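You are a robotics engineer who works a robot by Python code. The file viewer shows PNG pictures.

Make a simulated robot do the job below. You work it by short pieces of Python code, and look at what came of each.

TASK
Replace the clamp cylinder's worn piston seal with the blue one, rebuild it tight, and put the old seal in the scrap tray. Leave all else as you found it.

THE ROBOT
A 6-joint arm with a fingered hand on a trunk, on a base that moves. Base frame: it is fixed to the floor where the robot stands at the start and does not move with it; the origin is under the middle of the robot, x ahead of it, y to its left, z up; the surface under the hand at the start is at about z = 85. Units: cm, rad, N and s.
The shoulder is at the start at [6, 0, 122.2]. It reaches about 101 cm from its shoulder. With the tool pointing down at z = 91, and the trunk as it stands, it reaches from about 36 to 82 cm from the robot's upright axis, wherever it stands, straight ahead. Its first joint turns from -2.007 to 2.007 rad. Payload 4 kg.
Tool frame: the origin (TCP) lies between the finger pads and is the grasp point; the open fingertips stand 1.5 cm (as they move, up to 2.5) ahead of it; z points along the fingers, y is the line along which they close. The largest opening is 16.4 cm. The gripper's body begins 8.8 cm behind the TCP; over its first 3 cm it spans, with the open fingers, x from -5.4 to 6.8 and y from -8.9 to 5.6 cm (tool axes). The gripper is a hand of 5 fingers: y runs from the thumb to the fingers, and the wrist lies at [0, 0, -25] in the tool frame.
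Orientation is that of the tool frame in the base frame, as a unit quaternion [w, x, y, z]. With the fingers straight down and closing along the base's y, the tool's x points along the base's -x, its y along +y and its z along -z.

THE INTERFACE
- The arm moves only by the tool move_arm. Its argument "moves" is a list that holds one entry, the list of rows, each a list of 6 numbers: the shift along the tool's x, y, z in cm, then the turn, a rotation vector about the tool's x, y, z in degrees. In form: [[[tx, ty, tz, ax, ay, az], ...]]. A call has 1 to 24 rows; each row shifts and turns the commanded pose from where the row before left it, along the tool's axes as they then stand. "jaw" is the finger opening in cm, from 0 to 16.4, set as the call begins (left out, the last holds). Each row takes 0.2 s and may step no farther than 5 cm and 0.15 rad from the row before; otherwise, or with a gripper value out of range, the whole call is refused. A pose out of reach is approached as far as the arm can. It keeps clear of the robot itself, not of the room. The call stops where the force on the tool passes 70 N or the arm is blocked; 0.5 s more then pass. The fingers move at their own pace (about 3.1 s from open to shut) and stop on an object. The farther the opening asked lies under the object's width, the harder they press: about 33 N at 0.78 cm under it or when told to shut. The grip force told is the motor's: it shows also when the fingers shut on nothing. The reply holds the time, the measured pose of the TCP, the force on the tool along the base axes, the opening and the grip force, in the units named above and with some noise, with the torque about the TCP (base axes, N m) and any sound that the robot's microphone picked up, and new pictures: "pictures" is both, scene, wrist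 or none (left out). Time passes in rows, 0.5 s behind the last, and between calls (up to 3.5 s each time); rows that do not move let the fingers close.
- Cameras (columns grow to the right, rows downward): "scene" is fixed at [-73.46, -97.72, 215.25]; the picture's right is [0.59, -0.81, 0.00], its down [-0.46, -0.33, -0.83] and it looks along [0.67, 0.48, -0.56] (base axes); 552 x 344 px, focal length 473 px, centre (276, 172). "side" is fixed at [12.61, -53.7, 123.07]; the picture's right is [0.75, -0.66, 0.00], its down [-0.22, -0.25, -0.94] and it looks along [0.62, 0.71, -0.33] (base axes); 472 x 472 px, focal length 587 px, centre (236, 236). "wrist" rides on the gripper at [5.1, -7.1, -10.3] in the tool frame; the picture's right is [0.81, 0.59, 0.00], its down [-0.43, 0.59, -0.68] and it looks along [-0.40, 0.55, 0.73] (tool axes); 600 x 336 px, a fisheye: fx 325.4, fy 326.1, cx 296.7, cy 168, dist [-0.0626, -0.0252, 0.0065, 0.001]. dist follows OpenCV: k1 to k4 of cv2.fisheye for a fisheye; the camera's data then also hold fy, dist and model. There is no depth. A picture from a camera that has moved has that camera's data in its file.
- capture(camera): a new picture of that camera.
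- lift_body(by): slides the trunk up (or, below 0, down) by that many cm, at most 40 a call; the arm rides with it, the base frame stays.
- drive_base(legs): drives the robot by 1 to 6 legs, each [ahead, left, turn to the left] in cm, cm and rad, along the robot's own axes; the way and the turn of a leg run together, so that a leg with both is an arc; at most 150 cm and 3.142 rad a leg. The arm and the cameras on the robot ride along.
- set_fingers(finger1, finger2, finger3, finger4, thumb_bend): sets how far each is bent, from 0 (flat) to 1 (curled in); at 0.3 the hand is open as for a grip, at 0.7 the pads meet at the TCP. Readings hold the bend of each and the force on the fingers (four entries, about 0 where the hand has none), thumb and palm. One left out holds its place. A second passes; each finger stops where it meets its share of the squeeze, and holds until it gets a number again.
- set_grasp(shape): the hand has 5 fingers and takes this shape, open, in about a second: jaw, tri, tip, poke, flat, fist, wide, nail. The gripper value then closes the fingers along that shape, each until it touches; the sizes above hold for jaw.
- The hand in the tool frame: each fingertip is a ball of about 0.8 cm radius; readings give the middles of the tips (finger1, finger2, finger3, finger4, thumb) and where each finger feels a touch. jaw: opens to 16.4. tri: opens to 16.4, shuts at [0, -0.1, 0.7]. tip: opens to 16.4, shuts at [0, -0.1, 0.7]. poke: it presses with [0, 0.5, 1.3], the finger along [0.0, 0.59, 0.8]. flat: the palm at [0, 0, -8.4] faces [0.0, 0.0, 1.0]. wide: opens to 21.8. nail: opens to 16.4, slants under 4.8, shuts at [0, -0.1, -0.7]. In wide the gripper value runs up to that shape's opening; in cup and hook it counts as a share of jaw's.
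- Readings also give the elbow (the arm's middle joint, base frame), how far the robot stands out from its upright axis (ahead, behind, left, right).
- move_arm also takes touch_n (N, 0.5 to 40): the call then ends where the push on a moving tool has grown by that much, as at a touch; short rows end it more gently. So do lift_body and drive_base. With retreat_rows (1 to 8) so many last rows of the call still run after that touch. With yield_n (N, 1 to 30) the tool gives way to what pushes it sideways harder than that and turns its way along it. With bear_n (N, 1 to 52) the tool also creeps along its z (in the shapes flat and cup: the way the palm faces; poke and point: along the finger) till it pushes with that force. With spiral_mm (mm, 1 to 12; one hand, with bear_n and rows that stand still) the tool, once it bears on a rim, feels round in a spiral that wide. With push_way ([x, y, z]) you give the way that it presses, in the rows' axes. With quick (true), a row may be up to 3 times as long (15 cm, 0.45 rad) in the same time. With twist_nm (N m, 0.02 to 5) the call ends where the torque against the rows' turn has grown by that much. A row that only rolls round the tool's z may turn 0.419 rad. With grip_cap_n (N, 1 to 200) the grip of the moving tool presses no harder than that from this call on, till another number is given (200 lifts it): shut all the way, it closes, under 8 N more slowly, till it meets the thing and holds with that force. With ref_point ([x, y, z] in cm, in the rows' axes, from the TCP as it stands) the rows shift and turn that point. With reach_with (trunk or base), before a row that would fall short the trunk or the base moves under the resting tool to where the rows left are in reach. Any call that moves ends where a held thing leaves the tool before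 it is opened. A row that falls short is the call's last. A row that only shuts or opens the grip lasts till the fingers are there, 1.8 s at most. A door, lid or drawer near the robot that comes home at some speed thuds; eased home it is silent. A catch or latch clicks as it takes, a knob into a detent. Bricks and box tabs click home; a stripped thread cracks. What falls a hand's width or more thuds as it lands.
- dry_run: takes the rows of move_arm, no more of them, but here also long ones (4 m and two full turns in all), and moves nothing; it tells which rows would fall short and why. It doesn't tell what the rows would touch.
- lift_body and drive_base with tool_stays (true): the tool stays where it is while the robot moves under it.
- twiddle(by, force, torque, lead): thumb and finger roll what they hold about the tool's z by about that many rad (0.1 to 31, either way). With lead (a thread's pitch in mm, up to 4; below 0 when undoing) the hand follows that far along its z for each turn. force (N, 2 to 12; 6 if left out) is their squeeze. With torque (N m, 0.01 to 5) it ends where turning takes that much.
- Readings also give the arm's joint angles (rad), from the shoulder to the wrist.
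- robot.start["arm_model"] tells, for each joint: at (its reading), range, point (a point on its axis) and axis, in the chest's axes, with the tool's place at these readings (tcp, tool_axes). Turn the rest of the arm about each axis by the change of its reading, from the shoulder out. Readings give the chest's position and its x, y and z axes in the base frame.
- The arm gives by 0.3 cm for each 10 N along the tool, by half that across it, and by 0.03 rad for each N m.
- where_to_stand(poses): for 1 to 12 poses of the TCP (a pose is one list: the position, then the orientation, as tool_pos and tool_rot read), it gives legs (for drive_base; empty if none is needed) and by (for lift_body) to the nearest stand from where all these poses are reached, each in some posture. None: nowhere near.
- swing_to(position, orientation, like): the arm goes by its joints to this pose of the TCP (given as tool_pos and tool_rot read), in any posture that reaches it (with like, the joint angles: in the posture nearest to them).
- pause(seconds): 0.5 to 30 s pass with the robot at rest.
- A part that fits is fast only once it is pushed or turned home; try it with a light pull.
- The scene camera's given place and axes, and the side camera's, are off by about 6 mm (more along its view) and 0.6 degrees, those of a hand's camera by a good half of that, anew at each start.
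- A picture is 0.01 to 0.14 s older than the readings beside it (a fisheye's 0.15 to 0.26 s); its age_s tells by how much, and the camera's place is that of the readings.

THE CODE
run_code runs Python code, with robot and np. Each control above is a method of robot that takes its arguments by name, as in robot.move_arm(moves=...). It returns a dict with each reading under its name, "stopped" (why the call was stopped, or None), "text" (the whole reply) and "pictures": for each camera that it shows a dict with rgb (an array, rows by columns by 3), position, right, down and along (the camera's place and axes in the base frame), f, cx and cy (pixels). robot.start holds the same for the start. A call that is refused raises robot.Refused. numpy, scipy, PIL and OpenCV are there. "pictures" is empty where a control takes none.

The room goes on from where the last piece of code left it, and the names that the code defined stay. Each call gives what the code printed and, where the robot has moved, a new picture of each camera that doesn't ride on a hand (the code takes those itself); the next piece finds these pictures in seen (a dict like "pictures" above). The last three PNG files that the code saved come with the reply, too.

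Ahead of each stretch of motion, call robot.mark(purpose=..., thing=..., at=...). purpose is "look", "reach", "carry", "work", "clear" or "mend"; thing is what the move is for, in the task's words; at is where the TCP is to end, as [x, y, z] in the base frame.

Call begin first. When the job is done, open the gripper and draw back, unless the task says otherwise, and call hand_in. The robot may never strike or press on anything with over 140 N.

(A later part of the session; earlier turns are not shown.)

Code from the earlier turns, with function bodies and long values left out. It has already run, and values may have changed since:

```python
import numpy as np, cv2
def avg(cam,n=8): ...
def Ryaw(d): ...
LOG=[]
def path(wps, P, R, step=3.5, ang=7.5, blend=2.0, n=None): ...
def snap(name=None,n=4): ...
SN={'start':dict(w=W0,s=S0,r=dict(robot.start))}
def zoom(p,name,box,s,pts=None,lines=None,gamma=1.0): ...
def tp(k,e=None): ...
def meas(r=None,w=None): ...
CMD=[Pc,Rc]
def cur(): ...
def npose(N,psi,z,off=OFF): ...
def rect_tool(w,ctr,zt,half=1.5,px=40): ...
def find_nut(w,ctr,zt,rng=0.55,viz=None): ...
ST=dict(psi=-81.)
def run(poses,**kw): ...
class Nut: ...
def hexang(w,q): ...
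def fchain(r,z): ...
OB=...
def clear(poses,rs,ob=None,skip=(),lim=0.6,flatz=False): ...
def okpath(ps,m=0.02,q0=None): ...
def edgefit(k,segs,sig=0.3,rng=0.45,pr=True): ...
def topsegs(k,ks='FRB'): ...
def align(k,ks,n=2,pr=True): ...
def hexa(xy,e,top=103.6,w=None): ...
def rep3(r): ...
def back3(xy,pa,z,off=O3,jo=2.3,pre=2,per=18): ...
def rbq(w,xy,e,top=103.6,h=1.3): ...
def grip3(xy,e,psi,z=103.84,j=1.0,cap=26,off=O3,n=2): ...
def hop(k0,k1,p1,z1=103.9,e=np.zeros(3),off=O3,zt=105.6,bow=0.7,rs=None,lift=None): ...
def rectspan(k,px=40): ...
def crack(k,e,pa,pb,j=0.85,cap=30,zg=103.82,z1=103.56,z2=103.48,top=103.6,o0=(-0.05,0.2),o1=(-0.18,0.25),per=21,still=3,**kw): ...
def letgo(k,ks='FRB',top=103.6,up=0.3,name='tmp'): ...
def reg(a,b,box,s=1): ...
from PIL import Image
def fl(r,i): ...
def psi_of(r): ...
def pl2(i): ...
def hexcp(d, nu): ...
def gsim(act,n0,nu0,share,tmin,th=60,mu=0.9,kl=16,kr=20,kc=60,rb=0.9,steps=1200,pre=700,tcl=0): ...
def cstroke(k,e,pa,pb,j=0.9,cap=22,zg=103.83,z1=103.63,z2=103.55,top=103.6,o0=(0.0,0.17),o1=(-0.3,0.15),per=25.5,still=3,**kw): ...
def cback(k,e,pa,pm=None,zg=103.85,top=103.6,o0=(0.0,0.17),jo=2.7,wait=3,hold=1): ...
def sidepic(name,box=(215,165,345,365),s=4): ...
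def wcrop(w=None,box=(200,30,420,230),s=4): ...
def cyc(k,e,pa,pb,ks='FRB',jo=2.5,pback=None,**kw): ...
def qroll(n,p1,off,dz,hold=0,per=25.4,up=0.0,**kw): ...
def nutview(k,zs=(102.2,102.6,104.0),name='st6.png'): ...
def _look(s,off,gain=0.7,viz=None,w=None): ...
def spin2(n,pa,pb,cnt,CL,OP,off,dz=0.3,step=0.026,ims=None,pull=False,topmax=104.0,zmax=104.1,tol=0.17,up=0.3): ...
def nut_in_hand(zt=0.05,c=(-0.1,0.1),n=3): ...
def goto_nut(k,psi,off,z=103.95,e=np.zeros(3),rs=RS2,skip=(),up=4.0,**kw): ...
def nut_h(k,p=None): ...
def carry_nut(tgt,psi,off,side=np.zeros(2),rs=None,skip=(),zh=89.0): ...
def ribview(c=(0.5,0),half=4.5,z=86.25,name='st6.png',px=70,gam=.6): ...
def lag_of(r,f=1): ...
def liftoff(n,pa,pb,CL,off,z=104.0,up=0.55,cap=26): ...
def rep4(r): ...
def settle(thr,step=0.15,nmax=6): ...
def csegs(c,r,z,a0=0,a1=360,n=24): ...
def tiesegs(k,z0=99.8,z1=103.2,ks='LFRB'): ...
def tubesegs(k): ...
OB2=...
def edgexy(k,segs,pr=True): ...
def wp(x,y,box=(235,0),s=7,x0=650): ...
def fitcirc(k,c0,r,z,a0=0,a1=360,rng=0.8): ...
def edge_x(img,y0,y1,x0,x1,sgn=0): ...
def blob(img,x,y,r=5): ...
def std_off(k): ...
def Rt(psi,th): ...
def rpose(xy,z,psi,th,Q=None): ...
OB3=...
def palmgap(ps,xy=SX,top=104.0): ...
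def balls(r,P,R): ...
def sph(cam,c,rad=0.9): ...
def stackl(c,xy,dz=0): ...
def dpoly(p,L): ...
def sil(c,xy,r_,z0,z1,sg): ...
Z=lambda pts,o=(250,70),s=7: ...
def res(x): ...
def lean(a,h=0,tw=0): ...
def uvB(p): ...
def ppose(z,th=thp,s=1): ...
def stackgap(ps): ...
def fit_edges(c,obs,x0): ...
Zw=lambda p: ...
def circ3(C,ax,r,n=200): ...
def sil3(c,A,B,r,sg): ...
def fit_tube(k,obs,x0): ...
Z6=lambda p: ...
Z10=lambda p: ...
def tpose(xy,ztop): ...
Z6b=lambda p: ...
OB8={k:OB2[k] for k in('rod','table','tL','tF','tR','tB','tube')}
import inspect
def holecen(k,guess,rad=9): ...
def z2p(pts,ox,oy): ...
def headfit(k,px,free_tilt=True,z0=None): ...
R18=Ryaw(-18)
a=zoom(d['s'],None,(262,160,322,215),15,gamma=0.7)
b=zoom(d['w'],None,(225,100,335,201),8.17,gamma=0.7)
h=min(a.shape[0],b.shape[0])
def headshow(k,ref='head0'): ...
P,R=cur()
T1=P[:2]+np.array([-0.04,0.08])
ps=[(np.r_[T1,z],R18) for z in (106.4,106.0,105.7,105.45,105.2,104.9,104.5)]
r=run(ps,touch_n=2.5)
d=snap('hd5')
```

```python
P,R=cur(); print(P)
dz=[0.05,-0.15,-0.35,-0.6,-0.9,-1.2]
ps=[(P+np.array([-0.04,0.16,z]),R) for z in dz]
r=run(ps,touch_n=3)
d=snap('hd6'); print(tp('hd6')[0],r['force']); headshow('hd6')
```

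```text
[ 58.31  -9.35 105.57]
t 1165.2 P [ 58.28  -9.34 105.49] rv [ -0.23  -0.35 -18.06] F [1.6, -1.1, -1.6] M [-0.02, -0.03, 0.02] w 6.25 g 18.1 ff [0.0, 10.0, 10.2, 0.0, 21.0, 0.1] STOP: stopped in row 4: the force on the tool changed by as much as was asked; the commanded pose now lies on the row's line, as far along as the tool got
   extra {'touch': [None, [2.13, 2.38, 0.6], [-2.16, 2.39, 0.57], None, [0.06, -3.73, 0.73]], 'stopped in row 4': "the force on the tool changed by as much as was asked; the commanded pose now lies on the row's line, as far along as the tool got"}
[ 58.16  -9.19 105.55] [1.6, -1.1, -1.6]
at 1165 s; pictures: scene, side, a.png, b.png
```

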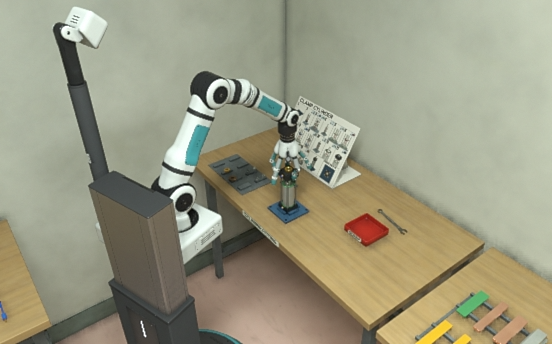

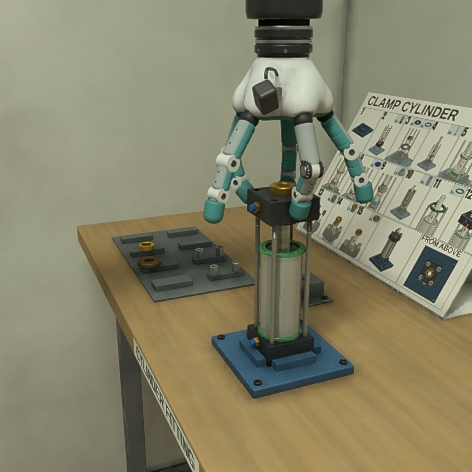

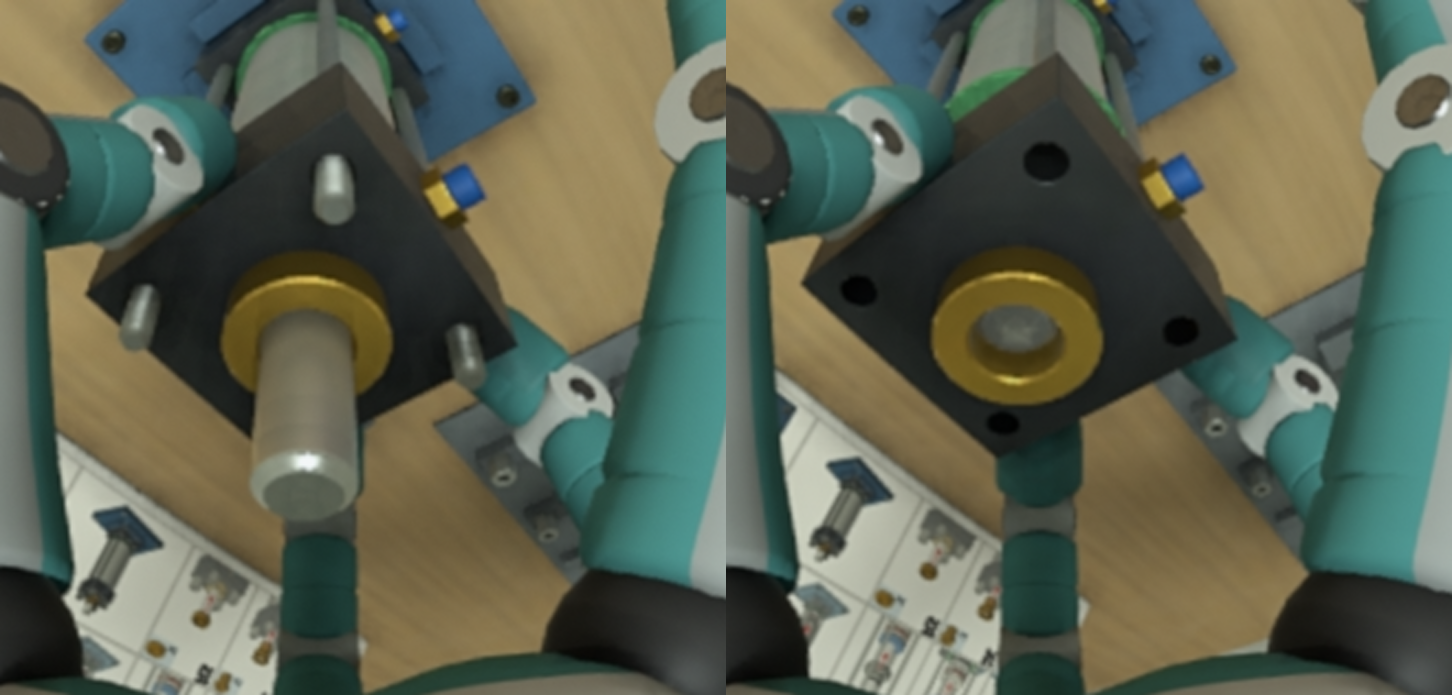

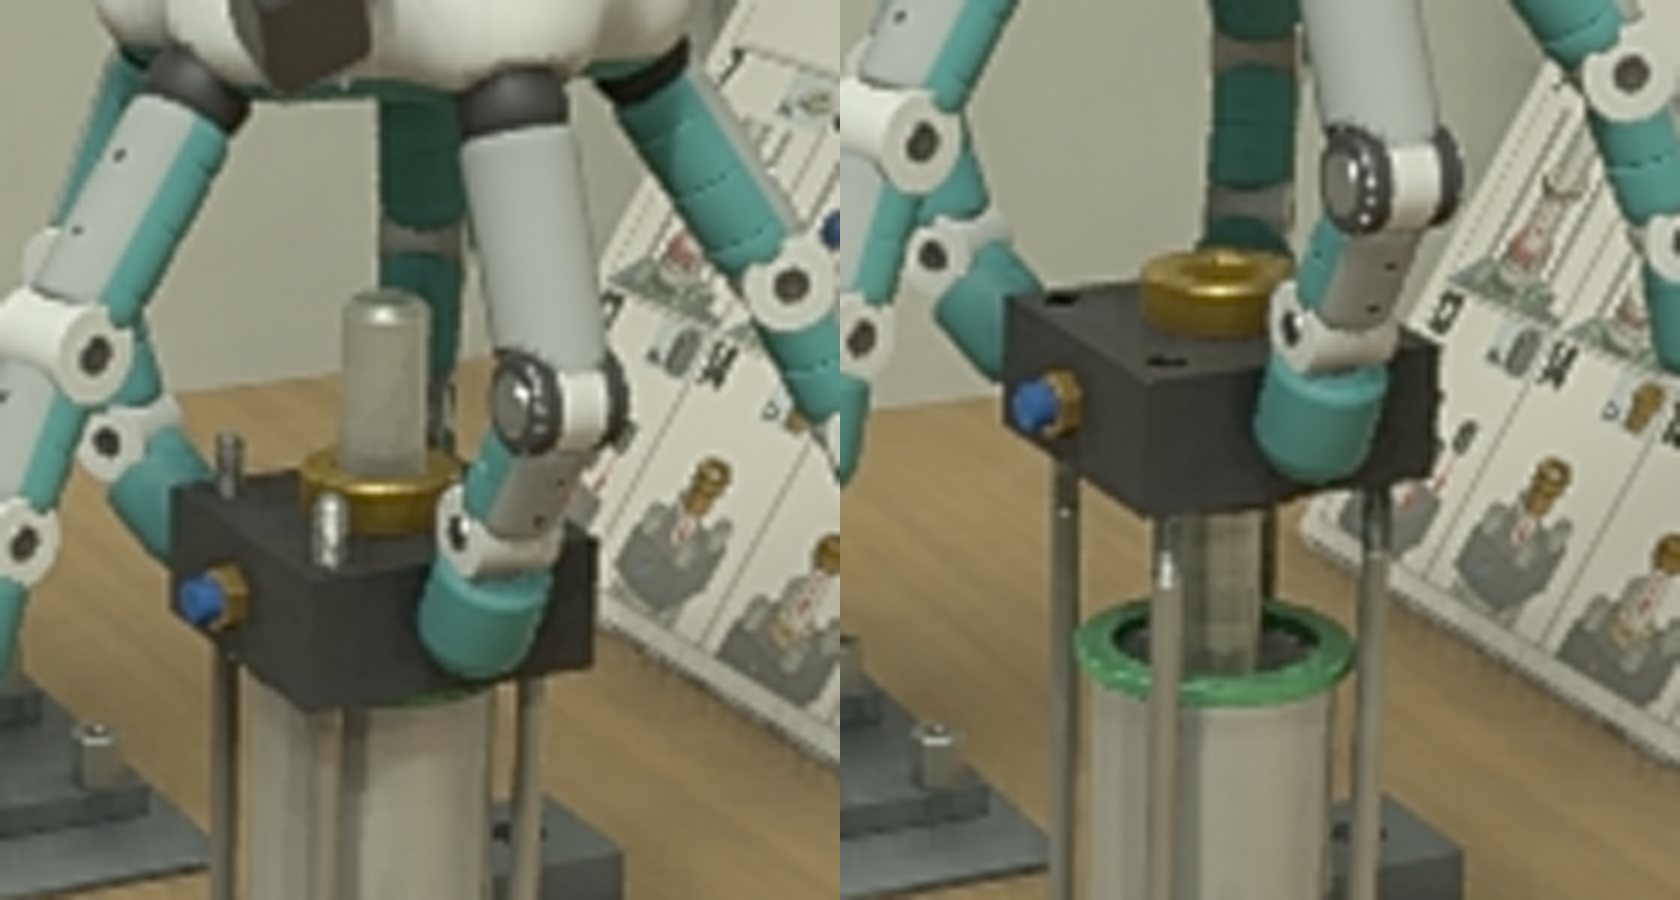

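```python
P,R=cur(); print(P)
dz=[0.0,-0.15,-0.35,-0.6,-0.9,-1.2]
ps=[(P+np.array([0.06,-0.05,z]),R) for z in dz]
r=run(ps,touch_n=4)
d=snap('hd7'); print(tp('hd7')[0],r['force']); headshow('hd7')
```

```text
[ 58.16  -9.19 105.55]
t 1166.8 P [ 58.34  -9.08 104.41] rv [ -0.23  -0.35 -18.06] F [-0.5, 0.1, -2.5] M [-0.01, 0.01, 0.0] w 6.25 g 18.1 ff [0.0, 9.6, 10.5, 0.0, 20.2, 0.0] STOP: None
   extra {'touch': [None, [2.17, 2.37, 0.6], [-2.35, 2.45, 0.58], None, [-0.09, -3.53, 0.67]]}
[ 58.36  -9.1  104.43] [-0.5, 0.1, -2.5]
at 1167 s; pictures: scene, side, a.png, b.png
```

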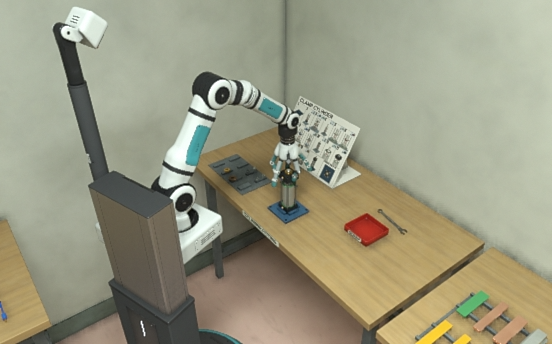

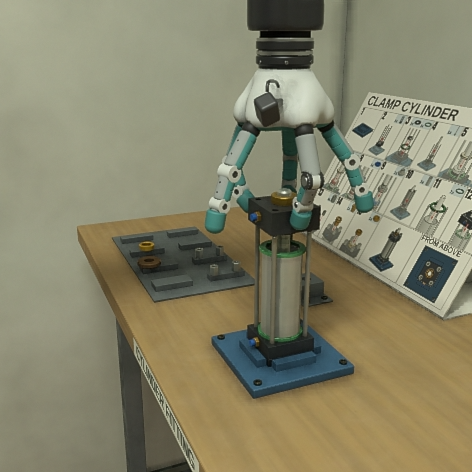

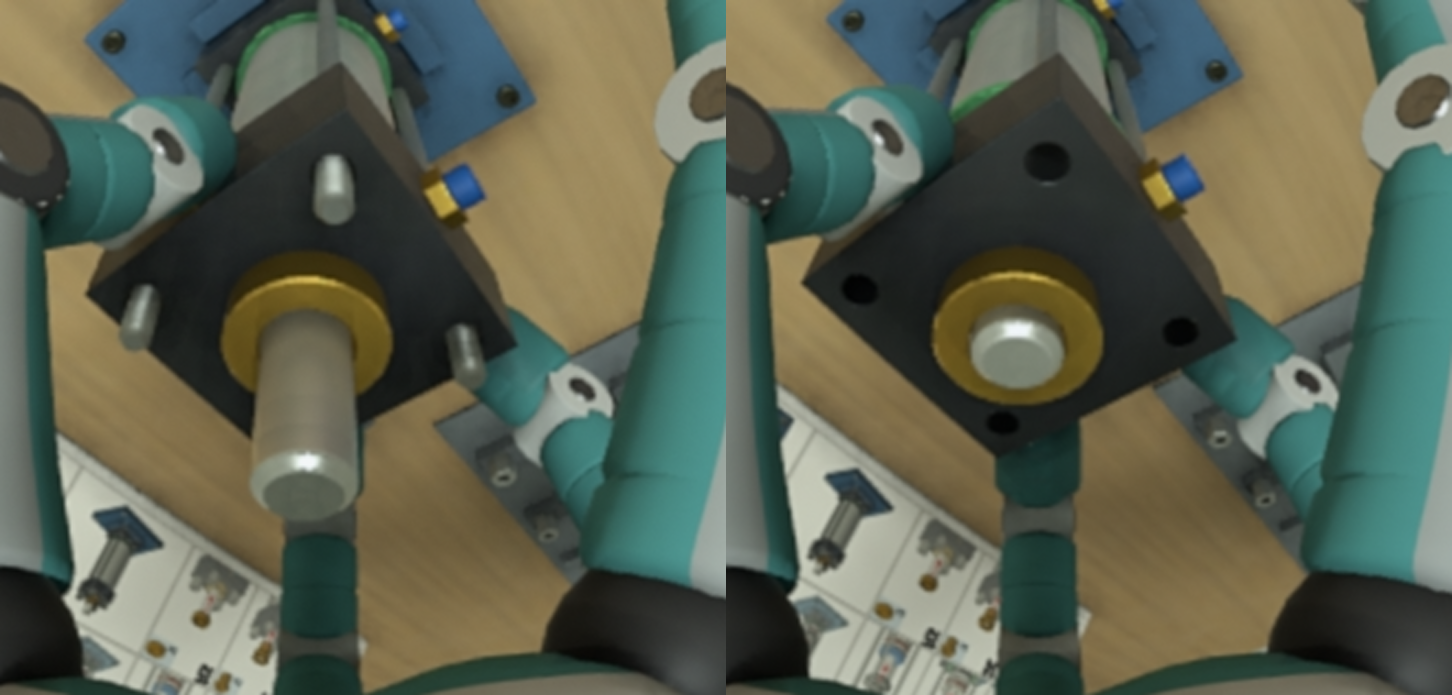

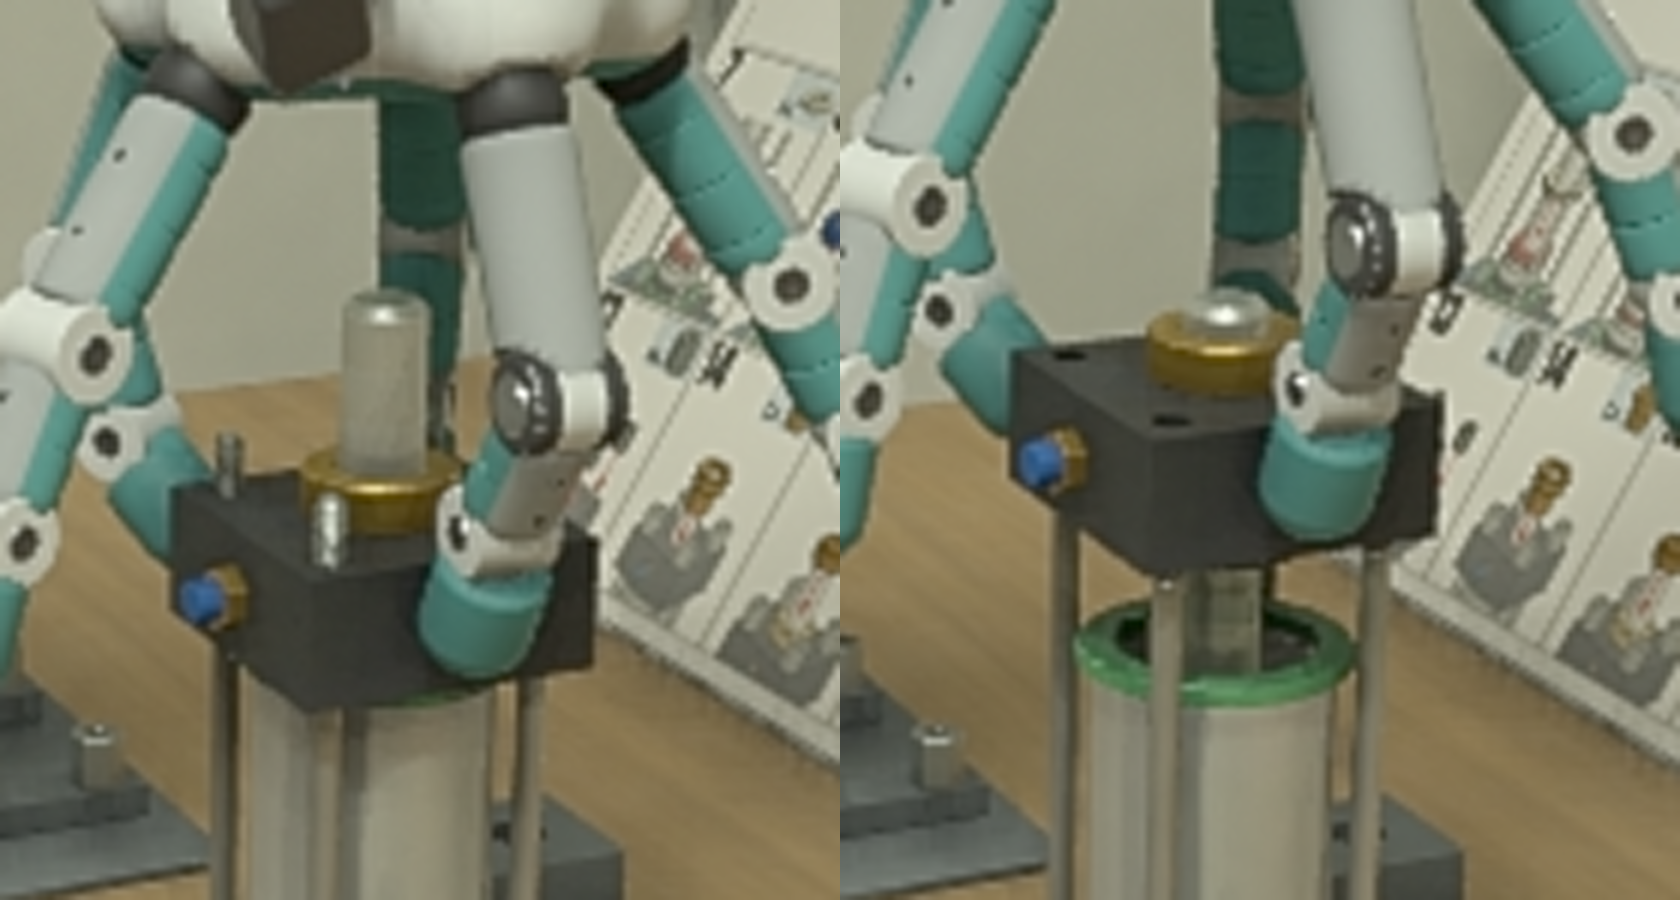

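```python
P,R=cur(); print(P)
ps=[(np.r_[P[:2]+np.array([0.01,-0.04]),z],R) for z in (103.9,103.4,102.9,102.5,102.25,102.05,101.85,101.7,101.55,101.4)]
r=run(ps,touch_n=7)
d=snap('hd8'); print(tp('hd8')[0],r['force'],r.get('heard')); headshow('hd8')
```

```text
[ 58.22  -9.24 104.35]
t 1169.7 P [ 58.42  -9.39 101.91] rv [ -0.12  -0.35 -18.06] F [-0.6, -0.1, -0.3] M [0.07, -0.02, 0.01] w 6.06 g 17.8 ff [0.0, 8.6, 9.3, 0.1, 18.1, 0.1] STOP: stopped in row 10: the force on the tool changed by as much as was asked; the commanded pose now lies on the row's line, as far along as the tool got
   extra {'touch': [None, [2.52, 2.37, 1.19], [-2.45, 2.5, 1.31], None, [0.03, -3.49, 0.6]], 'stopped in row 10': "the force on the tool changed by as much as was asked; the commanded pose now lies on the row's line, as far along as the tool got"}
[ 58.37  -9.24 101.84] [-0.6, -0.1, -0.3] None
at 1170 s; pictures: scene, side, a.png, b.png
```

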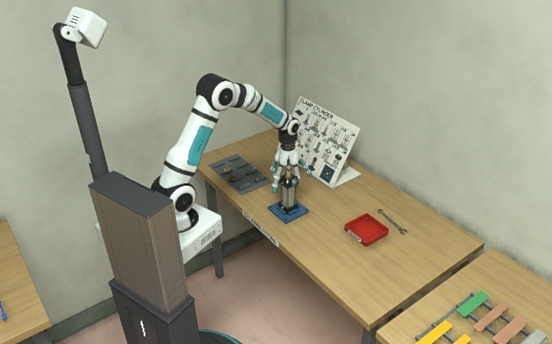

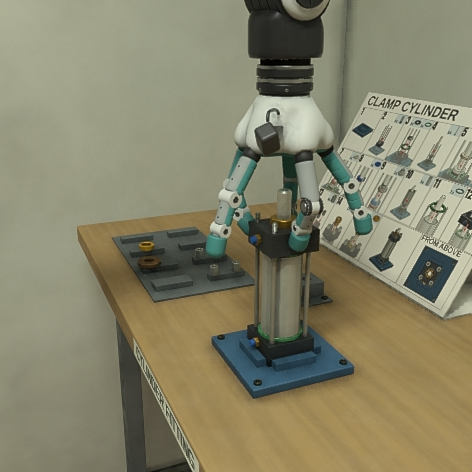

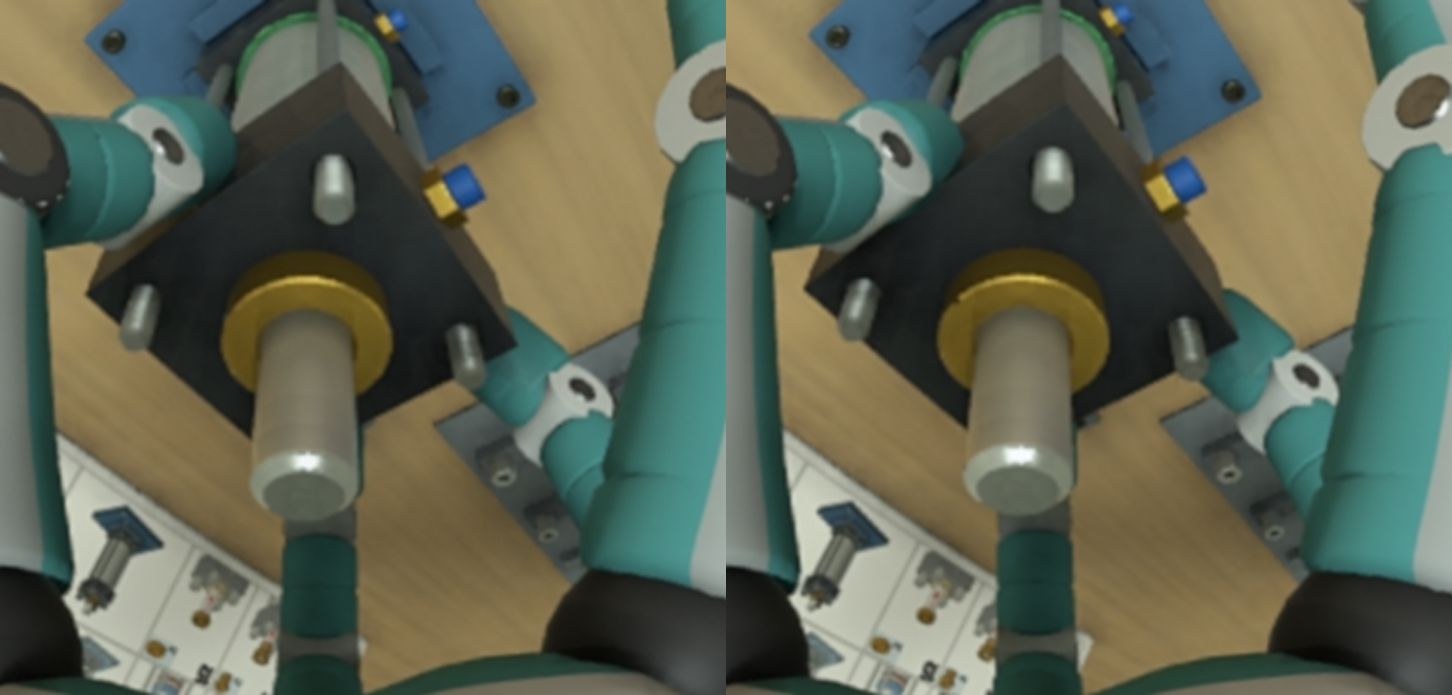

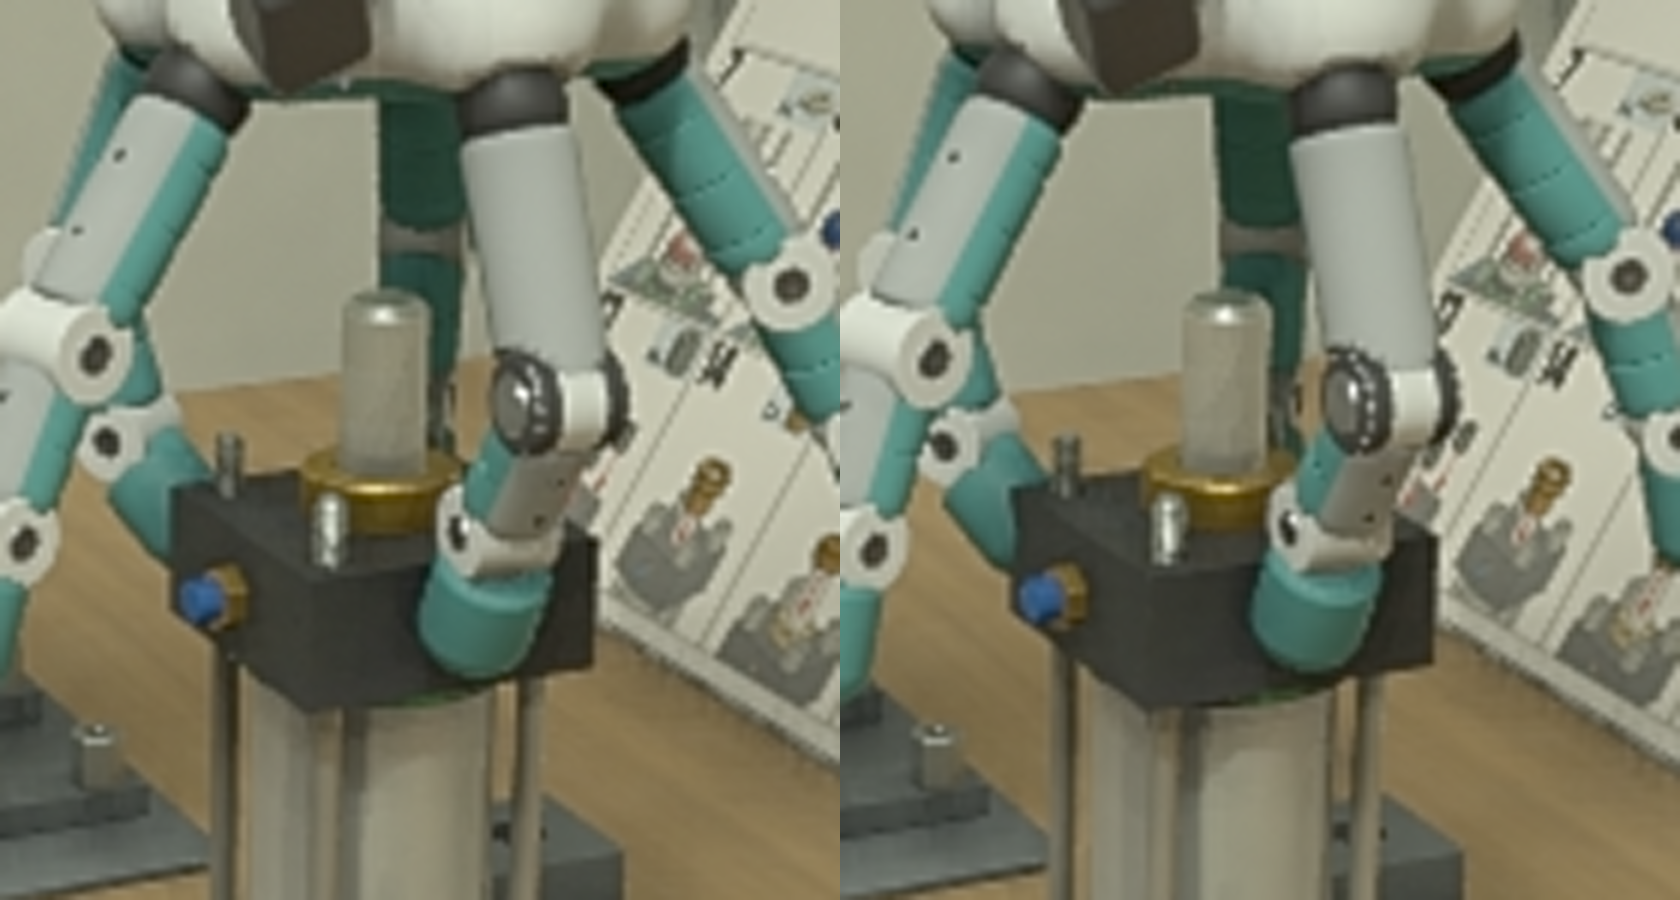

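```python
for i in (3,4,5,162,163,164,205,206,207,208,209,210):
    r=LOG[i]; print(i,{k:v for k,v in r.items() if k in('time_s','tool_pos','force','moment','grip_width','grip_force','fingertips','finger forces','touch','stopped','fingers rolled','strokes','heard')})
print(LOG[163]['text'])
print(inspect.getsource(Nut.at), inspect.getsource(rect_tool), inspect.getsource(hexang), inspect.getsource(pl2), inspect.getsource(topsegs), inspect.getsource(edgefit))
s_=avg('side',10); zoom(s_,'a.png',(130,230,250,290),14,gamma=0.8)
```

```text
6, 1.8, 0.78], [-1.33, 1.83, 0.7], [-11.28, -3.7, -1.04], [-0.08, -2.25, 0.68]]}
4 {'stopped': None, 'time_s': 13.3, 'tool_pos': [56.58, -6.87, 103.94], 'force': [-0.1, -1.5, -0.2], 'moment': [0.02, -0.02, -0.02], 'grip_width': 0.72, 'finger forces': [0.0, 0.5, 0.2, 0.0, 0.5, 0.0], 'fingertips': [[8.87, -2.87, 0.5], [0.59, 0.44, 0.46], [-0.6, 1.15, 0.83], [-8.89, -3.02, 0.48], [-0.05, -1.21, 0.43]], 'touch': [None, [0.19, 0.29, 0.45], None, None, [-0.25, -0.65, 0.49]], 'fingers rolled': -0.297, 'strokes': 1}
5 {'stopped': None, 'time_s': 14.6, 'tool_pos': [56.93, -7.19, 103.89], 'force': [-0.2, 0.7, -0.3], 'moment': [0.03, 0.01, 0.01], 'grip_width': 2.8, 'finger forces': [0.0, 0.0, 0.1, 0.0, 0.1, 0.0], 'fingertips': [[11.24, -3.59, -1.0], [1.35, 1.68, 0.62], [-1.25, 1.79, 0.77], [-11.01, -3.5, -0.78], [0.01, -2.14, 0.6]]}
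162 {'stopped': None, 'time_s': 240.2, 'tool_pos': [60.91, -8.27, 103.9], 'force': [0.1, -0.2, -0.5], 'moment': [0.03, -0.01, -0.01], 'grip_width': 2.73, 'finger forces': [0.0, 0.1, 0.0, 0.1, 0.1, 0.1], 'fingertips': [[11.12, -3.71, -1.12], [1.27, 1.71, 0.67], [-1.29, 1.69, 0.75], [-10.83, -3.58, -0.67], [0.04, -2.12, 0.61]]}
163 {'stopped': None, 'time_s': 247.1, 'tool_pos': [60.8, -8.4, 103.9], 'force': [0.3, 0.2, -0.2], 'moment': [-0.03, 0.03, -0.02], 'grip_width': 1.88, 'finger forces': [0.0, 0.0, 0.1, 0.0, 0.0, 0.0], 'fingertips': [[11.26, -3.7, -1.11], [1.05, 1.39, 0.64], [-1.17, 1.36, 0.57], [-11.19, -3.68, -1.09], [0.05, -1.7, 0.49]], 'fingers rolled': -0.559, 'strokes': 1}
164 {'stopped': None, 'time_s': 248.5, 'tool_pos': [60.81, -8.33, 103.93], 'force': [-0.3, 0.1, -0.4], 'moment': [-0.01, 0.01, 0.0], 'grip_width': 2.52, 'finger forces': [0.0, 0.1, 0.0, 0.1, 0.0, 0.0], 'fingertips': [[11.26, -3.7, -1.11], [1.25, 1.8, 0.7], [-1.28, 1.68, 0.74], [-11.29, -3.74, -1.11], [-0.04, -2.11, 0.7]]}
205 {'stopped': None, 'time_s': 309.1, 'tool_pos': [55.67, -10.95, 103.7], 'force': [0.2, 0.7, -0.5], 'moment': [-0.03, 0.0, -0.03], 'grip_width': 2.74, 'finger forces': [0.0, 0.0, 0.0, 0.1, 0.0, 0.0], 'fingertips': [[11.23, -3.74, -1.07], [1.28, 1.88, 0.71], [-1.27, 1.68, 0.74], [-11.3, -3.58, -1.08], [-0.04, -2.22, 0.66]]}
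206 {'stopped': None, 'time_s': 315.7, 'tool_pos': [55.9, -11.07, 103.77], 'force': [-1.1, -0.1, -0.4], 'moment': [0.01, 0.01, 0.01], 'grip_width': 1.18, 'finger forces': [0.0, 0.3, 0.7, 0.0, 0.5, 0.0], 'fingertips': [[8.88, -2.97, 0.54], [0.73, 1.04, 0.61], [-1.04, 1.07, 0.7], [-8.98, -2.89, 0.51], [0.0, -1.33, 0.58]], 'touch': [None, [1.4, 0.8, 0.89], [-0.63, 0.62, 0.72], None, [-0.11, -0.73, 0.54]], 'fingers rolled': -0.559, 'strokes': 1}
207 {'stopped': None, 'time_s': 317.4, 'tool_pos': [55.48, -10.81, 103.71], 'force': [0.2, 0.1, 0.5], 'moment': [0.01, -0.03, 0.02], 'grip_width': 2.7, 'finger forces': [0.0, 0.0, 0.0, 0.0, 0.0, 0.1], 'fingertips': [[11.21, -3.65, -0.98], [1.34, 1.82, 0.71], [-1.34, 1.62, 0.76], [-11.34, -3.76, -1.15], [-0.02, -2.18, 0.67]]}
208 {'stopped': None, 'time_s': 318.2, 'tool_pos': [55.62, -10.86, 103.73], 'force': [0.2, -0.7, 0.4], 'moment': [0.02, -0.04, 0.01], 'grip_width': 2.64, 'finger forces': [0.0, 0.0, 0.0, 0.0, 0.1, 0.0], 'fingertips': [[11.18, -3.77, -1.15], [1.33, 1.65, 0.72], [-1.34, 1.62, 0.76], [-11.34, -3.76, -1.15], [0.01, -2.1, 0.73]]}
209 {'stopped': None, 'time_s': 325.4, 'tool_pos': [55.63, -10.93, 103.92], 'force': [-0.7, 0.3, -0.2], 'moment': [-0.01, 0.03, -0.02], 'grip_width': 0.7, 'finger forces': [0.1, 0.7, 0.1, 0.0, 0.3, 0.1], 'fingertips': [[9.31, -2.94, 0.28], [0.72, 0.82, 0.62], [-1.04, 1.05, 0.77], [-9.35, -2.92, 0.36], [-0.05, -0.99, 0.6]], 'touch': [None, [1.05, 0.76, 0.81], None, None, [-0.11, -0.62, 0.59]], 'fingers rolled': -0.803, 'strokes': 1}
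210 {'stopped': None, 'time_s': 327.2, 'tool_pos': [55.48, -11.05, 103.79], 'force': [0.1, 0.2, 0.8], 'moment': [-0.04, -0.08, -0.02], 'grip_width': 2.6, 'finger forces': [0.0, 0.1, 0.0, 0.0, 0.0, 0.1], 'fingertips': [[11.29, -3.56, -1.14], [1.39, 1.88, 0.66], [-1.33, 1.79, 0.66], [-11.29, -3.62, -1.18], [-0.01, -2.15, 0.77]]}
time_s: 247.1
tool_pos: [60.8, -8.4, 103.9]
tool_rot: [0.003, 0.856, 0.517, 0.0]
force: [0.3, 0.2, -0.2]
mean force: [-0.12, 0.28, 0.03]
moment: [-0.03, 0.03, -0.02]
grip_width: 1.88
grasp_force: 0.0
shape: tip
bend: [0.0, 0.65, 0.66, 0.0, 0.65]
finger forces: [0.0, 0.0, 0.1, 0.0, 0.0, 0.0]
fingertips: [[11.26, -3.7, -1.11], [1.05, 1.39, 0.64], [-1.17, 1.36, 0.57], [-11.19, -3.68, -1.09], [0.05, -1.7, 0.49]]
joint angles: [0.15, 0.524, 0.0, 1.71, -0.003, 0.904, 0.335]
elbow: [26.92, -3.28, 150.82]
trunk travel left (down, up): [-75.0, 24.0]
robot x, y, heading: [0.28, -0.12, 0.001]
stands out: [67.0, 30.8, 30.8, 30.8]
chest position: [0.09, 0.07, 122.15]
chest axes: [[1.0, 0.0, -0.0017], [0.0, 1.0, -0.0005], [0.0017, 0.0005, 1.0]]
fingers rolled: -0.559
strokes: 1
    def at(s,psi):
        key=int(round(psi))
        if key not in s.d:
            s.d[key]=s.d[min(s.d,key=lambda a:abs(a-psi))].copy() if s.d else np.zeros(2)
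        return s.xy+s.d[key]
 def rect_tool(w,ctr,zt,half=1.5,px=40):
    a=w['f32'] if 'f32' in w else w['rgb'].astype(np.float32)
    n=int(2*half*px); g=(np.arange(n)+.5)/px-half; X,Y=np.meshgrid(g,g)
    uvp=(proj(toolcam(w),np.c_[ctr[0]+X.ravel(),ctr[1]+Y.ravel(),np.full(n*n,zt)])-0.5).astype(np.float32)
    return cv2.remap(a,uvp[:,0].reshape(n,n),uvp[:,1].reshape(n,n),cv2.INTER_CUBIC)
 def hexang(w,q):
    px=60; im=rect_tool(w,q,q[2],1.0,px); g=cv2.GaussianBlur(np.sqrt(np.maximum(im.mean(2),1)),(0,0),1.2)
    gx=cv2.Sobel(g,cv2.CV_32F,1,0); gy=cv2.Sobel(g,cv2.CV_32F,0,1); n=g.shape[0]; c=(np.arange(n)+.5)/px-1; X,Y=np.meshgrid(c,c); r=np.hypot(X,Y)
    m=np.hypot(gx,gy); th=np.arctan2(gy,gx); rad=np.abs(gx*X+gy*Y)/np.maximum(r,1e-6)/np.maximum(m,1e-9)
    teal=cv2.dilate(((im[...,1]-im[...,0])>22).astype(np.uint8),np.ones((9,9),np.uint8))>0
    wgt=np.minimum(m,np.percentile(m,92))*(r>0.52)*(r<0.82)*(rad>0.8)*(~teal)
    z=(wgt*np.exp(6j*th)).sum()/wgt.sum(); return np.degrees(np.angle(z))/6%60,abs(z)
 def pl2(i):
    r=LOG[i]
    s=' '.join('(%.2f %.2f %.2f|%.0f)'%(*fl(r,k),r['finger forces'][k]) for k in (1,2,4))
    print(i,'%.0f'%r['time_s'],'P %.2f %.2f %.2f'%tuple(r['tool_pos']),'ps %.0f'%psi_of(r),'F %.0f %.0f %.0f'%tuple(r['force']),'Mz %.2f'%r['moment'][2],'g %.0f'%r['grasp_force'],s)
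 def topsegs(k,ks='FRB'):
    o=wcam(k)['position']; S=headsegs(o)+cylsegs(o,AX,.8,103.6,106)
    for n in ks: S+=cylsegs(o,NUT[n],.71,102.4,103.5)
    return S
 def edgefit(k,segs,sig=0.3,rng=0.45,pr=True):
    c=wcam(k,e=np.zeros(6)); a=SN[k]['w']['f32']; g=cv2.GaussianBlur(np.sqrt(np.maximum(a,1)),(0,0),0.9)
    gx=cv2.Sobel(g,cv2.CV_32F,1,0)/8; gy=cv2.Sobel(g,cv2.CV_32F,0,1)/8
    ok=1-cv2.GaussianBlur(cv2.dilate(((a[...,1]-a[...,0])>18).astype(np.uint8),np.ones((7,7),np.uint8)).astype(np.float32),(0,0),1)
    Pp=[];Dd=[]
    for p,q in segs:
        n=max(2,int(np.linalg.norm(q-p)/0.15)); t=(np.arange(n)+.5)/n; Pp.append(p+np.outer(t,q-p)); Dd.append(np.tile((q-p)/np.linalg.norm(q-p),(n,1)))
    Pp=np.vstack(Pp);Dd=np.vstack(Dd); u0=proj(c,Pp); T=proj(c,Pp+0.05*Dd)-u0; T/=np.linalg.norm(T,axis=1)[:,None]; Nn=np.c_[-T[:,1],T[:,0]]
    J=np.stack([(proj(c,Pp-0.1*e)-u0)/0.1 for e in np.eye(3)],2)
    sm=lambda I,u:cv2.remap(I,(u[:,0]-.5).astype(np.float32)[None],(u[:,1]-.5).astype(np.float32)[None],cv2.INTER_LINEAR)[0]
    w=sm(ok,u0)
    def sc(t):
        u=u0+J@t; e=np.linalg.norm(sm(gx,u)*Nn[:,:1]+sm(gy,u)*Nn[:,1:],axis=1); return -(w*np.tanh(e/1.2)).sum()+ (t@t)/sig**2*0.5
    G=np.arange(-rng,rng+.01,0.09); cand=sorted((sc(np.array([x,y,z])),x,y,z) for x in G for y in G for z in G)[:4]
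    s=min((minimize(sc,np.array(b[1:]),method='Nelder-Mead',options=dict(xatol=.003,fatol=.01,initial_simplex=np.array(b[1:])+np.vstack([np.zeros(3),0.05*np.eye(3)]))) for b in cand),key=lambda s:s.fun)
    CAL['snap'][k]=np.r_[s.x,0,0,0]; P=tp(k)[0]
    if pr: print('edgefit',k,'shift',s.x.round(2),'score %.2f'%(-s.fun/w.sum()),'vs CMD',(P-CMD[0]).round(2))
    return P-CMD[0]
at 1170 s; pictures: a.png
```

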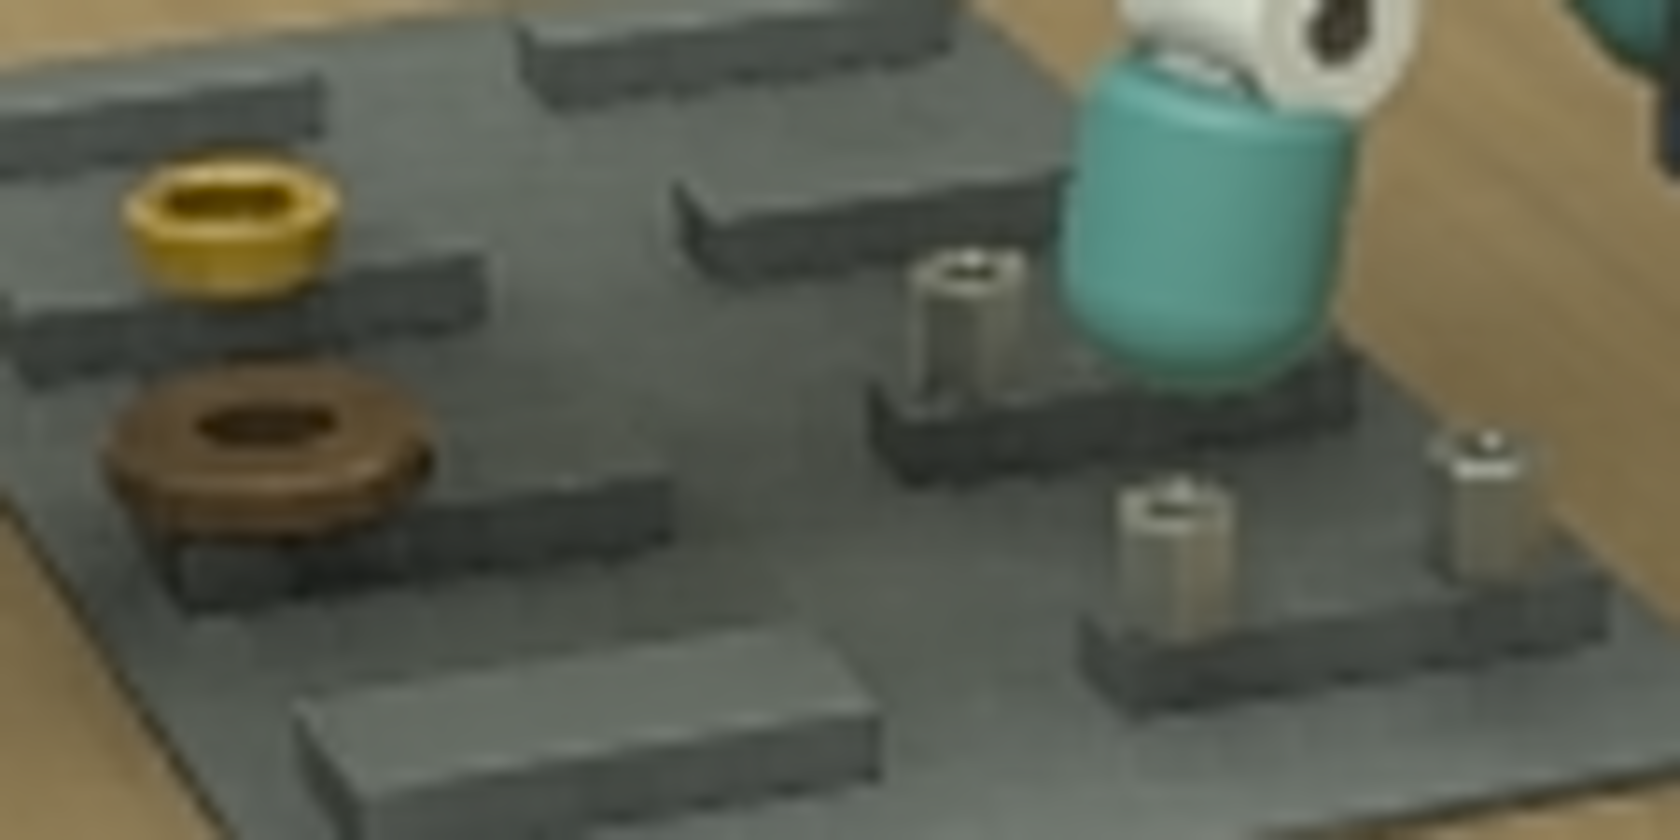

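```python
print(list(OB),list(OB2),list(OB3),list(OB8))
for rho in (0,-0.3,1.5): print(fchain(rho,0.65))
NP={'L':np.array([66.71,13.41]),'R':np.array([70.6,12.4]),'F':np.array([69.45,20.75]),'B':np.array([73.0,19.5])}
P,R=cur(); ST['psi']=-18.0
O3n=np.array([0,0.15,0])
Pn,Rn=npose(NP['L'],-22,90.2,O3n)
ps=path([(np.r_[P[:2],108.9],R18),(np.r_[P[0]+2.4,P[1]+7,108.6],Ryaw(-19)),(Pn+[-0.8,-2.5,7],Rn),(Pn,Rn)],P,R,step=3.4,blend=2.2)
print(np.array([p for p,_ in ps]).round(1))
clear(ps[:3],[11.8,4.6,4.6,11.8,4.6],lim=1.5); clear(ps[3:],[11.8,4.6,4.6,11.8,4.6],lim=2); clear(ps[3:],[11.8,2.4,2.4,11.8,2.4],lim=2); okpath(ps)
```

```text
['rod', 'gland', 'head', 'body', 'port', 'table', 'nL', 'nF', 'nR', 'nB'] ['rod', 'table', 'head', 'tube', 'tL', 'tF', 'tR', 'tB'] ['rod', 'stack', 'hub', 'stand', 'table', 'cap', 'plate', 'nuts', 'blue', 'nuts2', 'wiper', 'tL', 'tF', 'tR', 'tB'] ['rod', 'table', 'tL', 'tF', 'tR', 'tB', 'tube', 'headP']
[[ 4.9  -9.4 ]
 [ 2.65 -4.27]
 [ 0.97 -1.09]
 [ 0.11  0.43]]
[[ 4.9  -9.4 ]
 [ 2.53 -4.33]
 [ 0.77 -1.18]
 [-0.13  0.32]]
[[ 4.9  -9.4 ]
 [ 4.4  -3.82]
 [ 2.62 -0.7 ]
 [ 1.5   0.65]]
[[ 58.4  -9.2 103.5]
 [ 58.4  -9.2 106.8]
 [ 58.8  -7.9 108.7]
 [ 59.9  -4.9 108.7]
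 [ 60.9  -1.9 108. ]
 [ 61.9   0.5 106.2]
 [ 62.8   2.9 104.1]
 [ 63.7   5.3 102. ]
 [ 64.7   7.8  99.8]
 [ 65.6  10.1  97.7]
 [ 66.1  11.6  94.9]
 [ 66.5  12.7  91.8]
 [ 66.7  13.3  90.2]]
{'head': (0.42, 'T.3', 0), 'nL': (1.33, '2.3', 0), 'nF': (1.37, 'T.3', 0), 'nR': (1.39, 'T.3', 0), 'nB': (0.88, '3.3', 0)}
{'rod': (0.4, 'T.3', 0)}
{'rod': (1.43, 'T.3', 0)}
joint margin [1.74 0.72 0.77 2.86 0.43 1.57] max step 0.07 end [-0.22  0.92  1.43 -0.    0.8  -0.97]
at 1170 s; pictures: none, as the robot has not moved
```

```python
robot.mark(purpose='clear',thing='cylinder head',at=[58.4,-9.2,108.7])
P,R=cur()
r=run([(P,R)]*3+[(P+[0,0,0.3],R)]+ps[:3],jaw=7.8)
robot.mark(purpose='reach',thing='first tie-rod nut',at=[66.7,13.3,87.95])
r=run(ps[3:],jaw=3.2); ST['psi']=-22.0
def nutfix(k,top=87.65,name='a.png',n=4,guess=None,rng=0.9):
    d=snap(k,n); w=d['w']; Pm,Rm=meas(w=w); viz=[]
    g=np.zeros(3) if guess is None else guess
    q,a,sc,ho=find_nut(w,g,Pm[2]-top,rng=rng,viz=viz)
    im=zoom(w,None,(210,20,390,200),4,gamma=.75); v=cv2.resize(viz[0],(720,720))
    Image.fromarray(np.hstack([im,v])).save(name)
    print('meas',Pm.round(2),'CMD',CMD[0].round(2),'q',q.round(2),'hex',a,'sc %.1f %.1f'%(sc,ho),'nut at',(Pm+Rm@q).round(2))
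    return q,Pm,Rm
q,Pm,Rm=nutfix('nL0')
a=zoom(SN['nL0']['s'],None,(240,180,330,270),9,gamma=.8); b=zoom(SN['head0']['s'],None,(240,180,330,270),9,gamma=.8); Image.fromarray(np.hstack([b,a])).save('b.png')
```

```text
t 1172.6 P [ 58.79  -7.74 108.8 ] rv [ -0.12  -0.23 -18.06] F [0.2, 0.1, 0.9] M [-0.05, 0.01, 0.0] w 7.76 g 0.0 ff [0.1, 0.0, 0.0, 0.0, 0.0, 0.0] STOP: None
t 1175.1 P [66.4  13.43 90.28] rv [ -0.23   0.12 -21.9 ] F [0.2, -1.0, 0.6] M [0.03, 0.0, -0.01] w 3.19 g 0.0 ff [0.0, 0.0, 0.1, 0.1, 0.0, 0.1] STOP: None
meas [66.48 13.46 90.25] CMD [66.65 13.27 90.2 ] q [0.05 0.   2.6 ] hex 18 sc 6.8 4.0 nut at [66.42 13.47 87.65]
at 1175 s; pictures: scene, side, a.png, b.png
```

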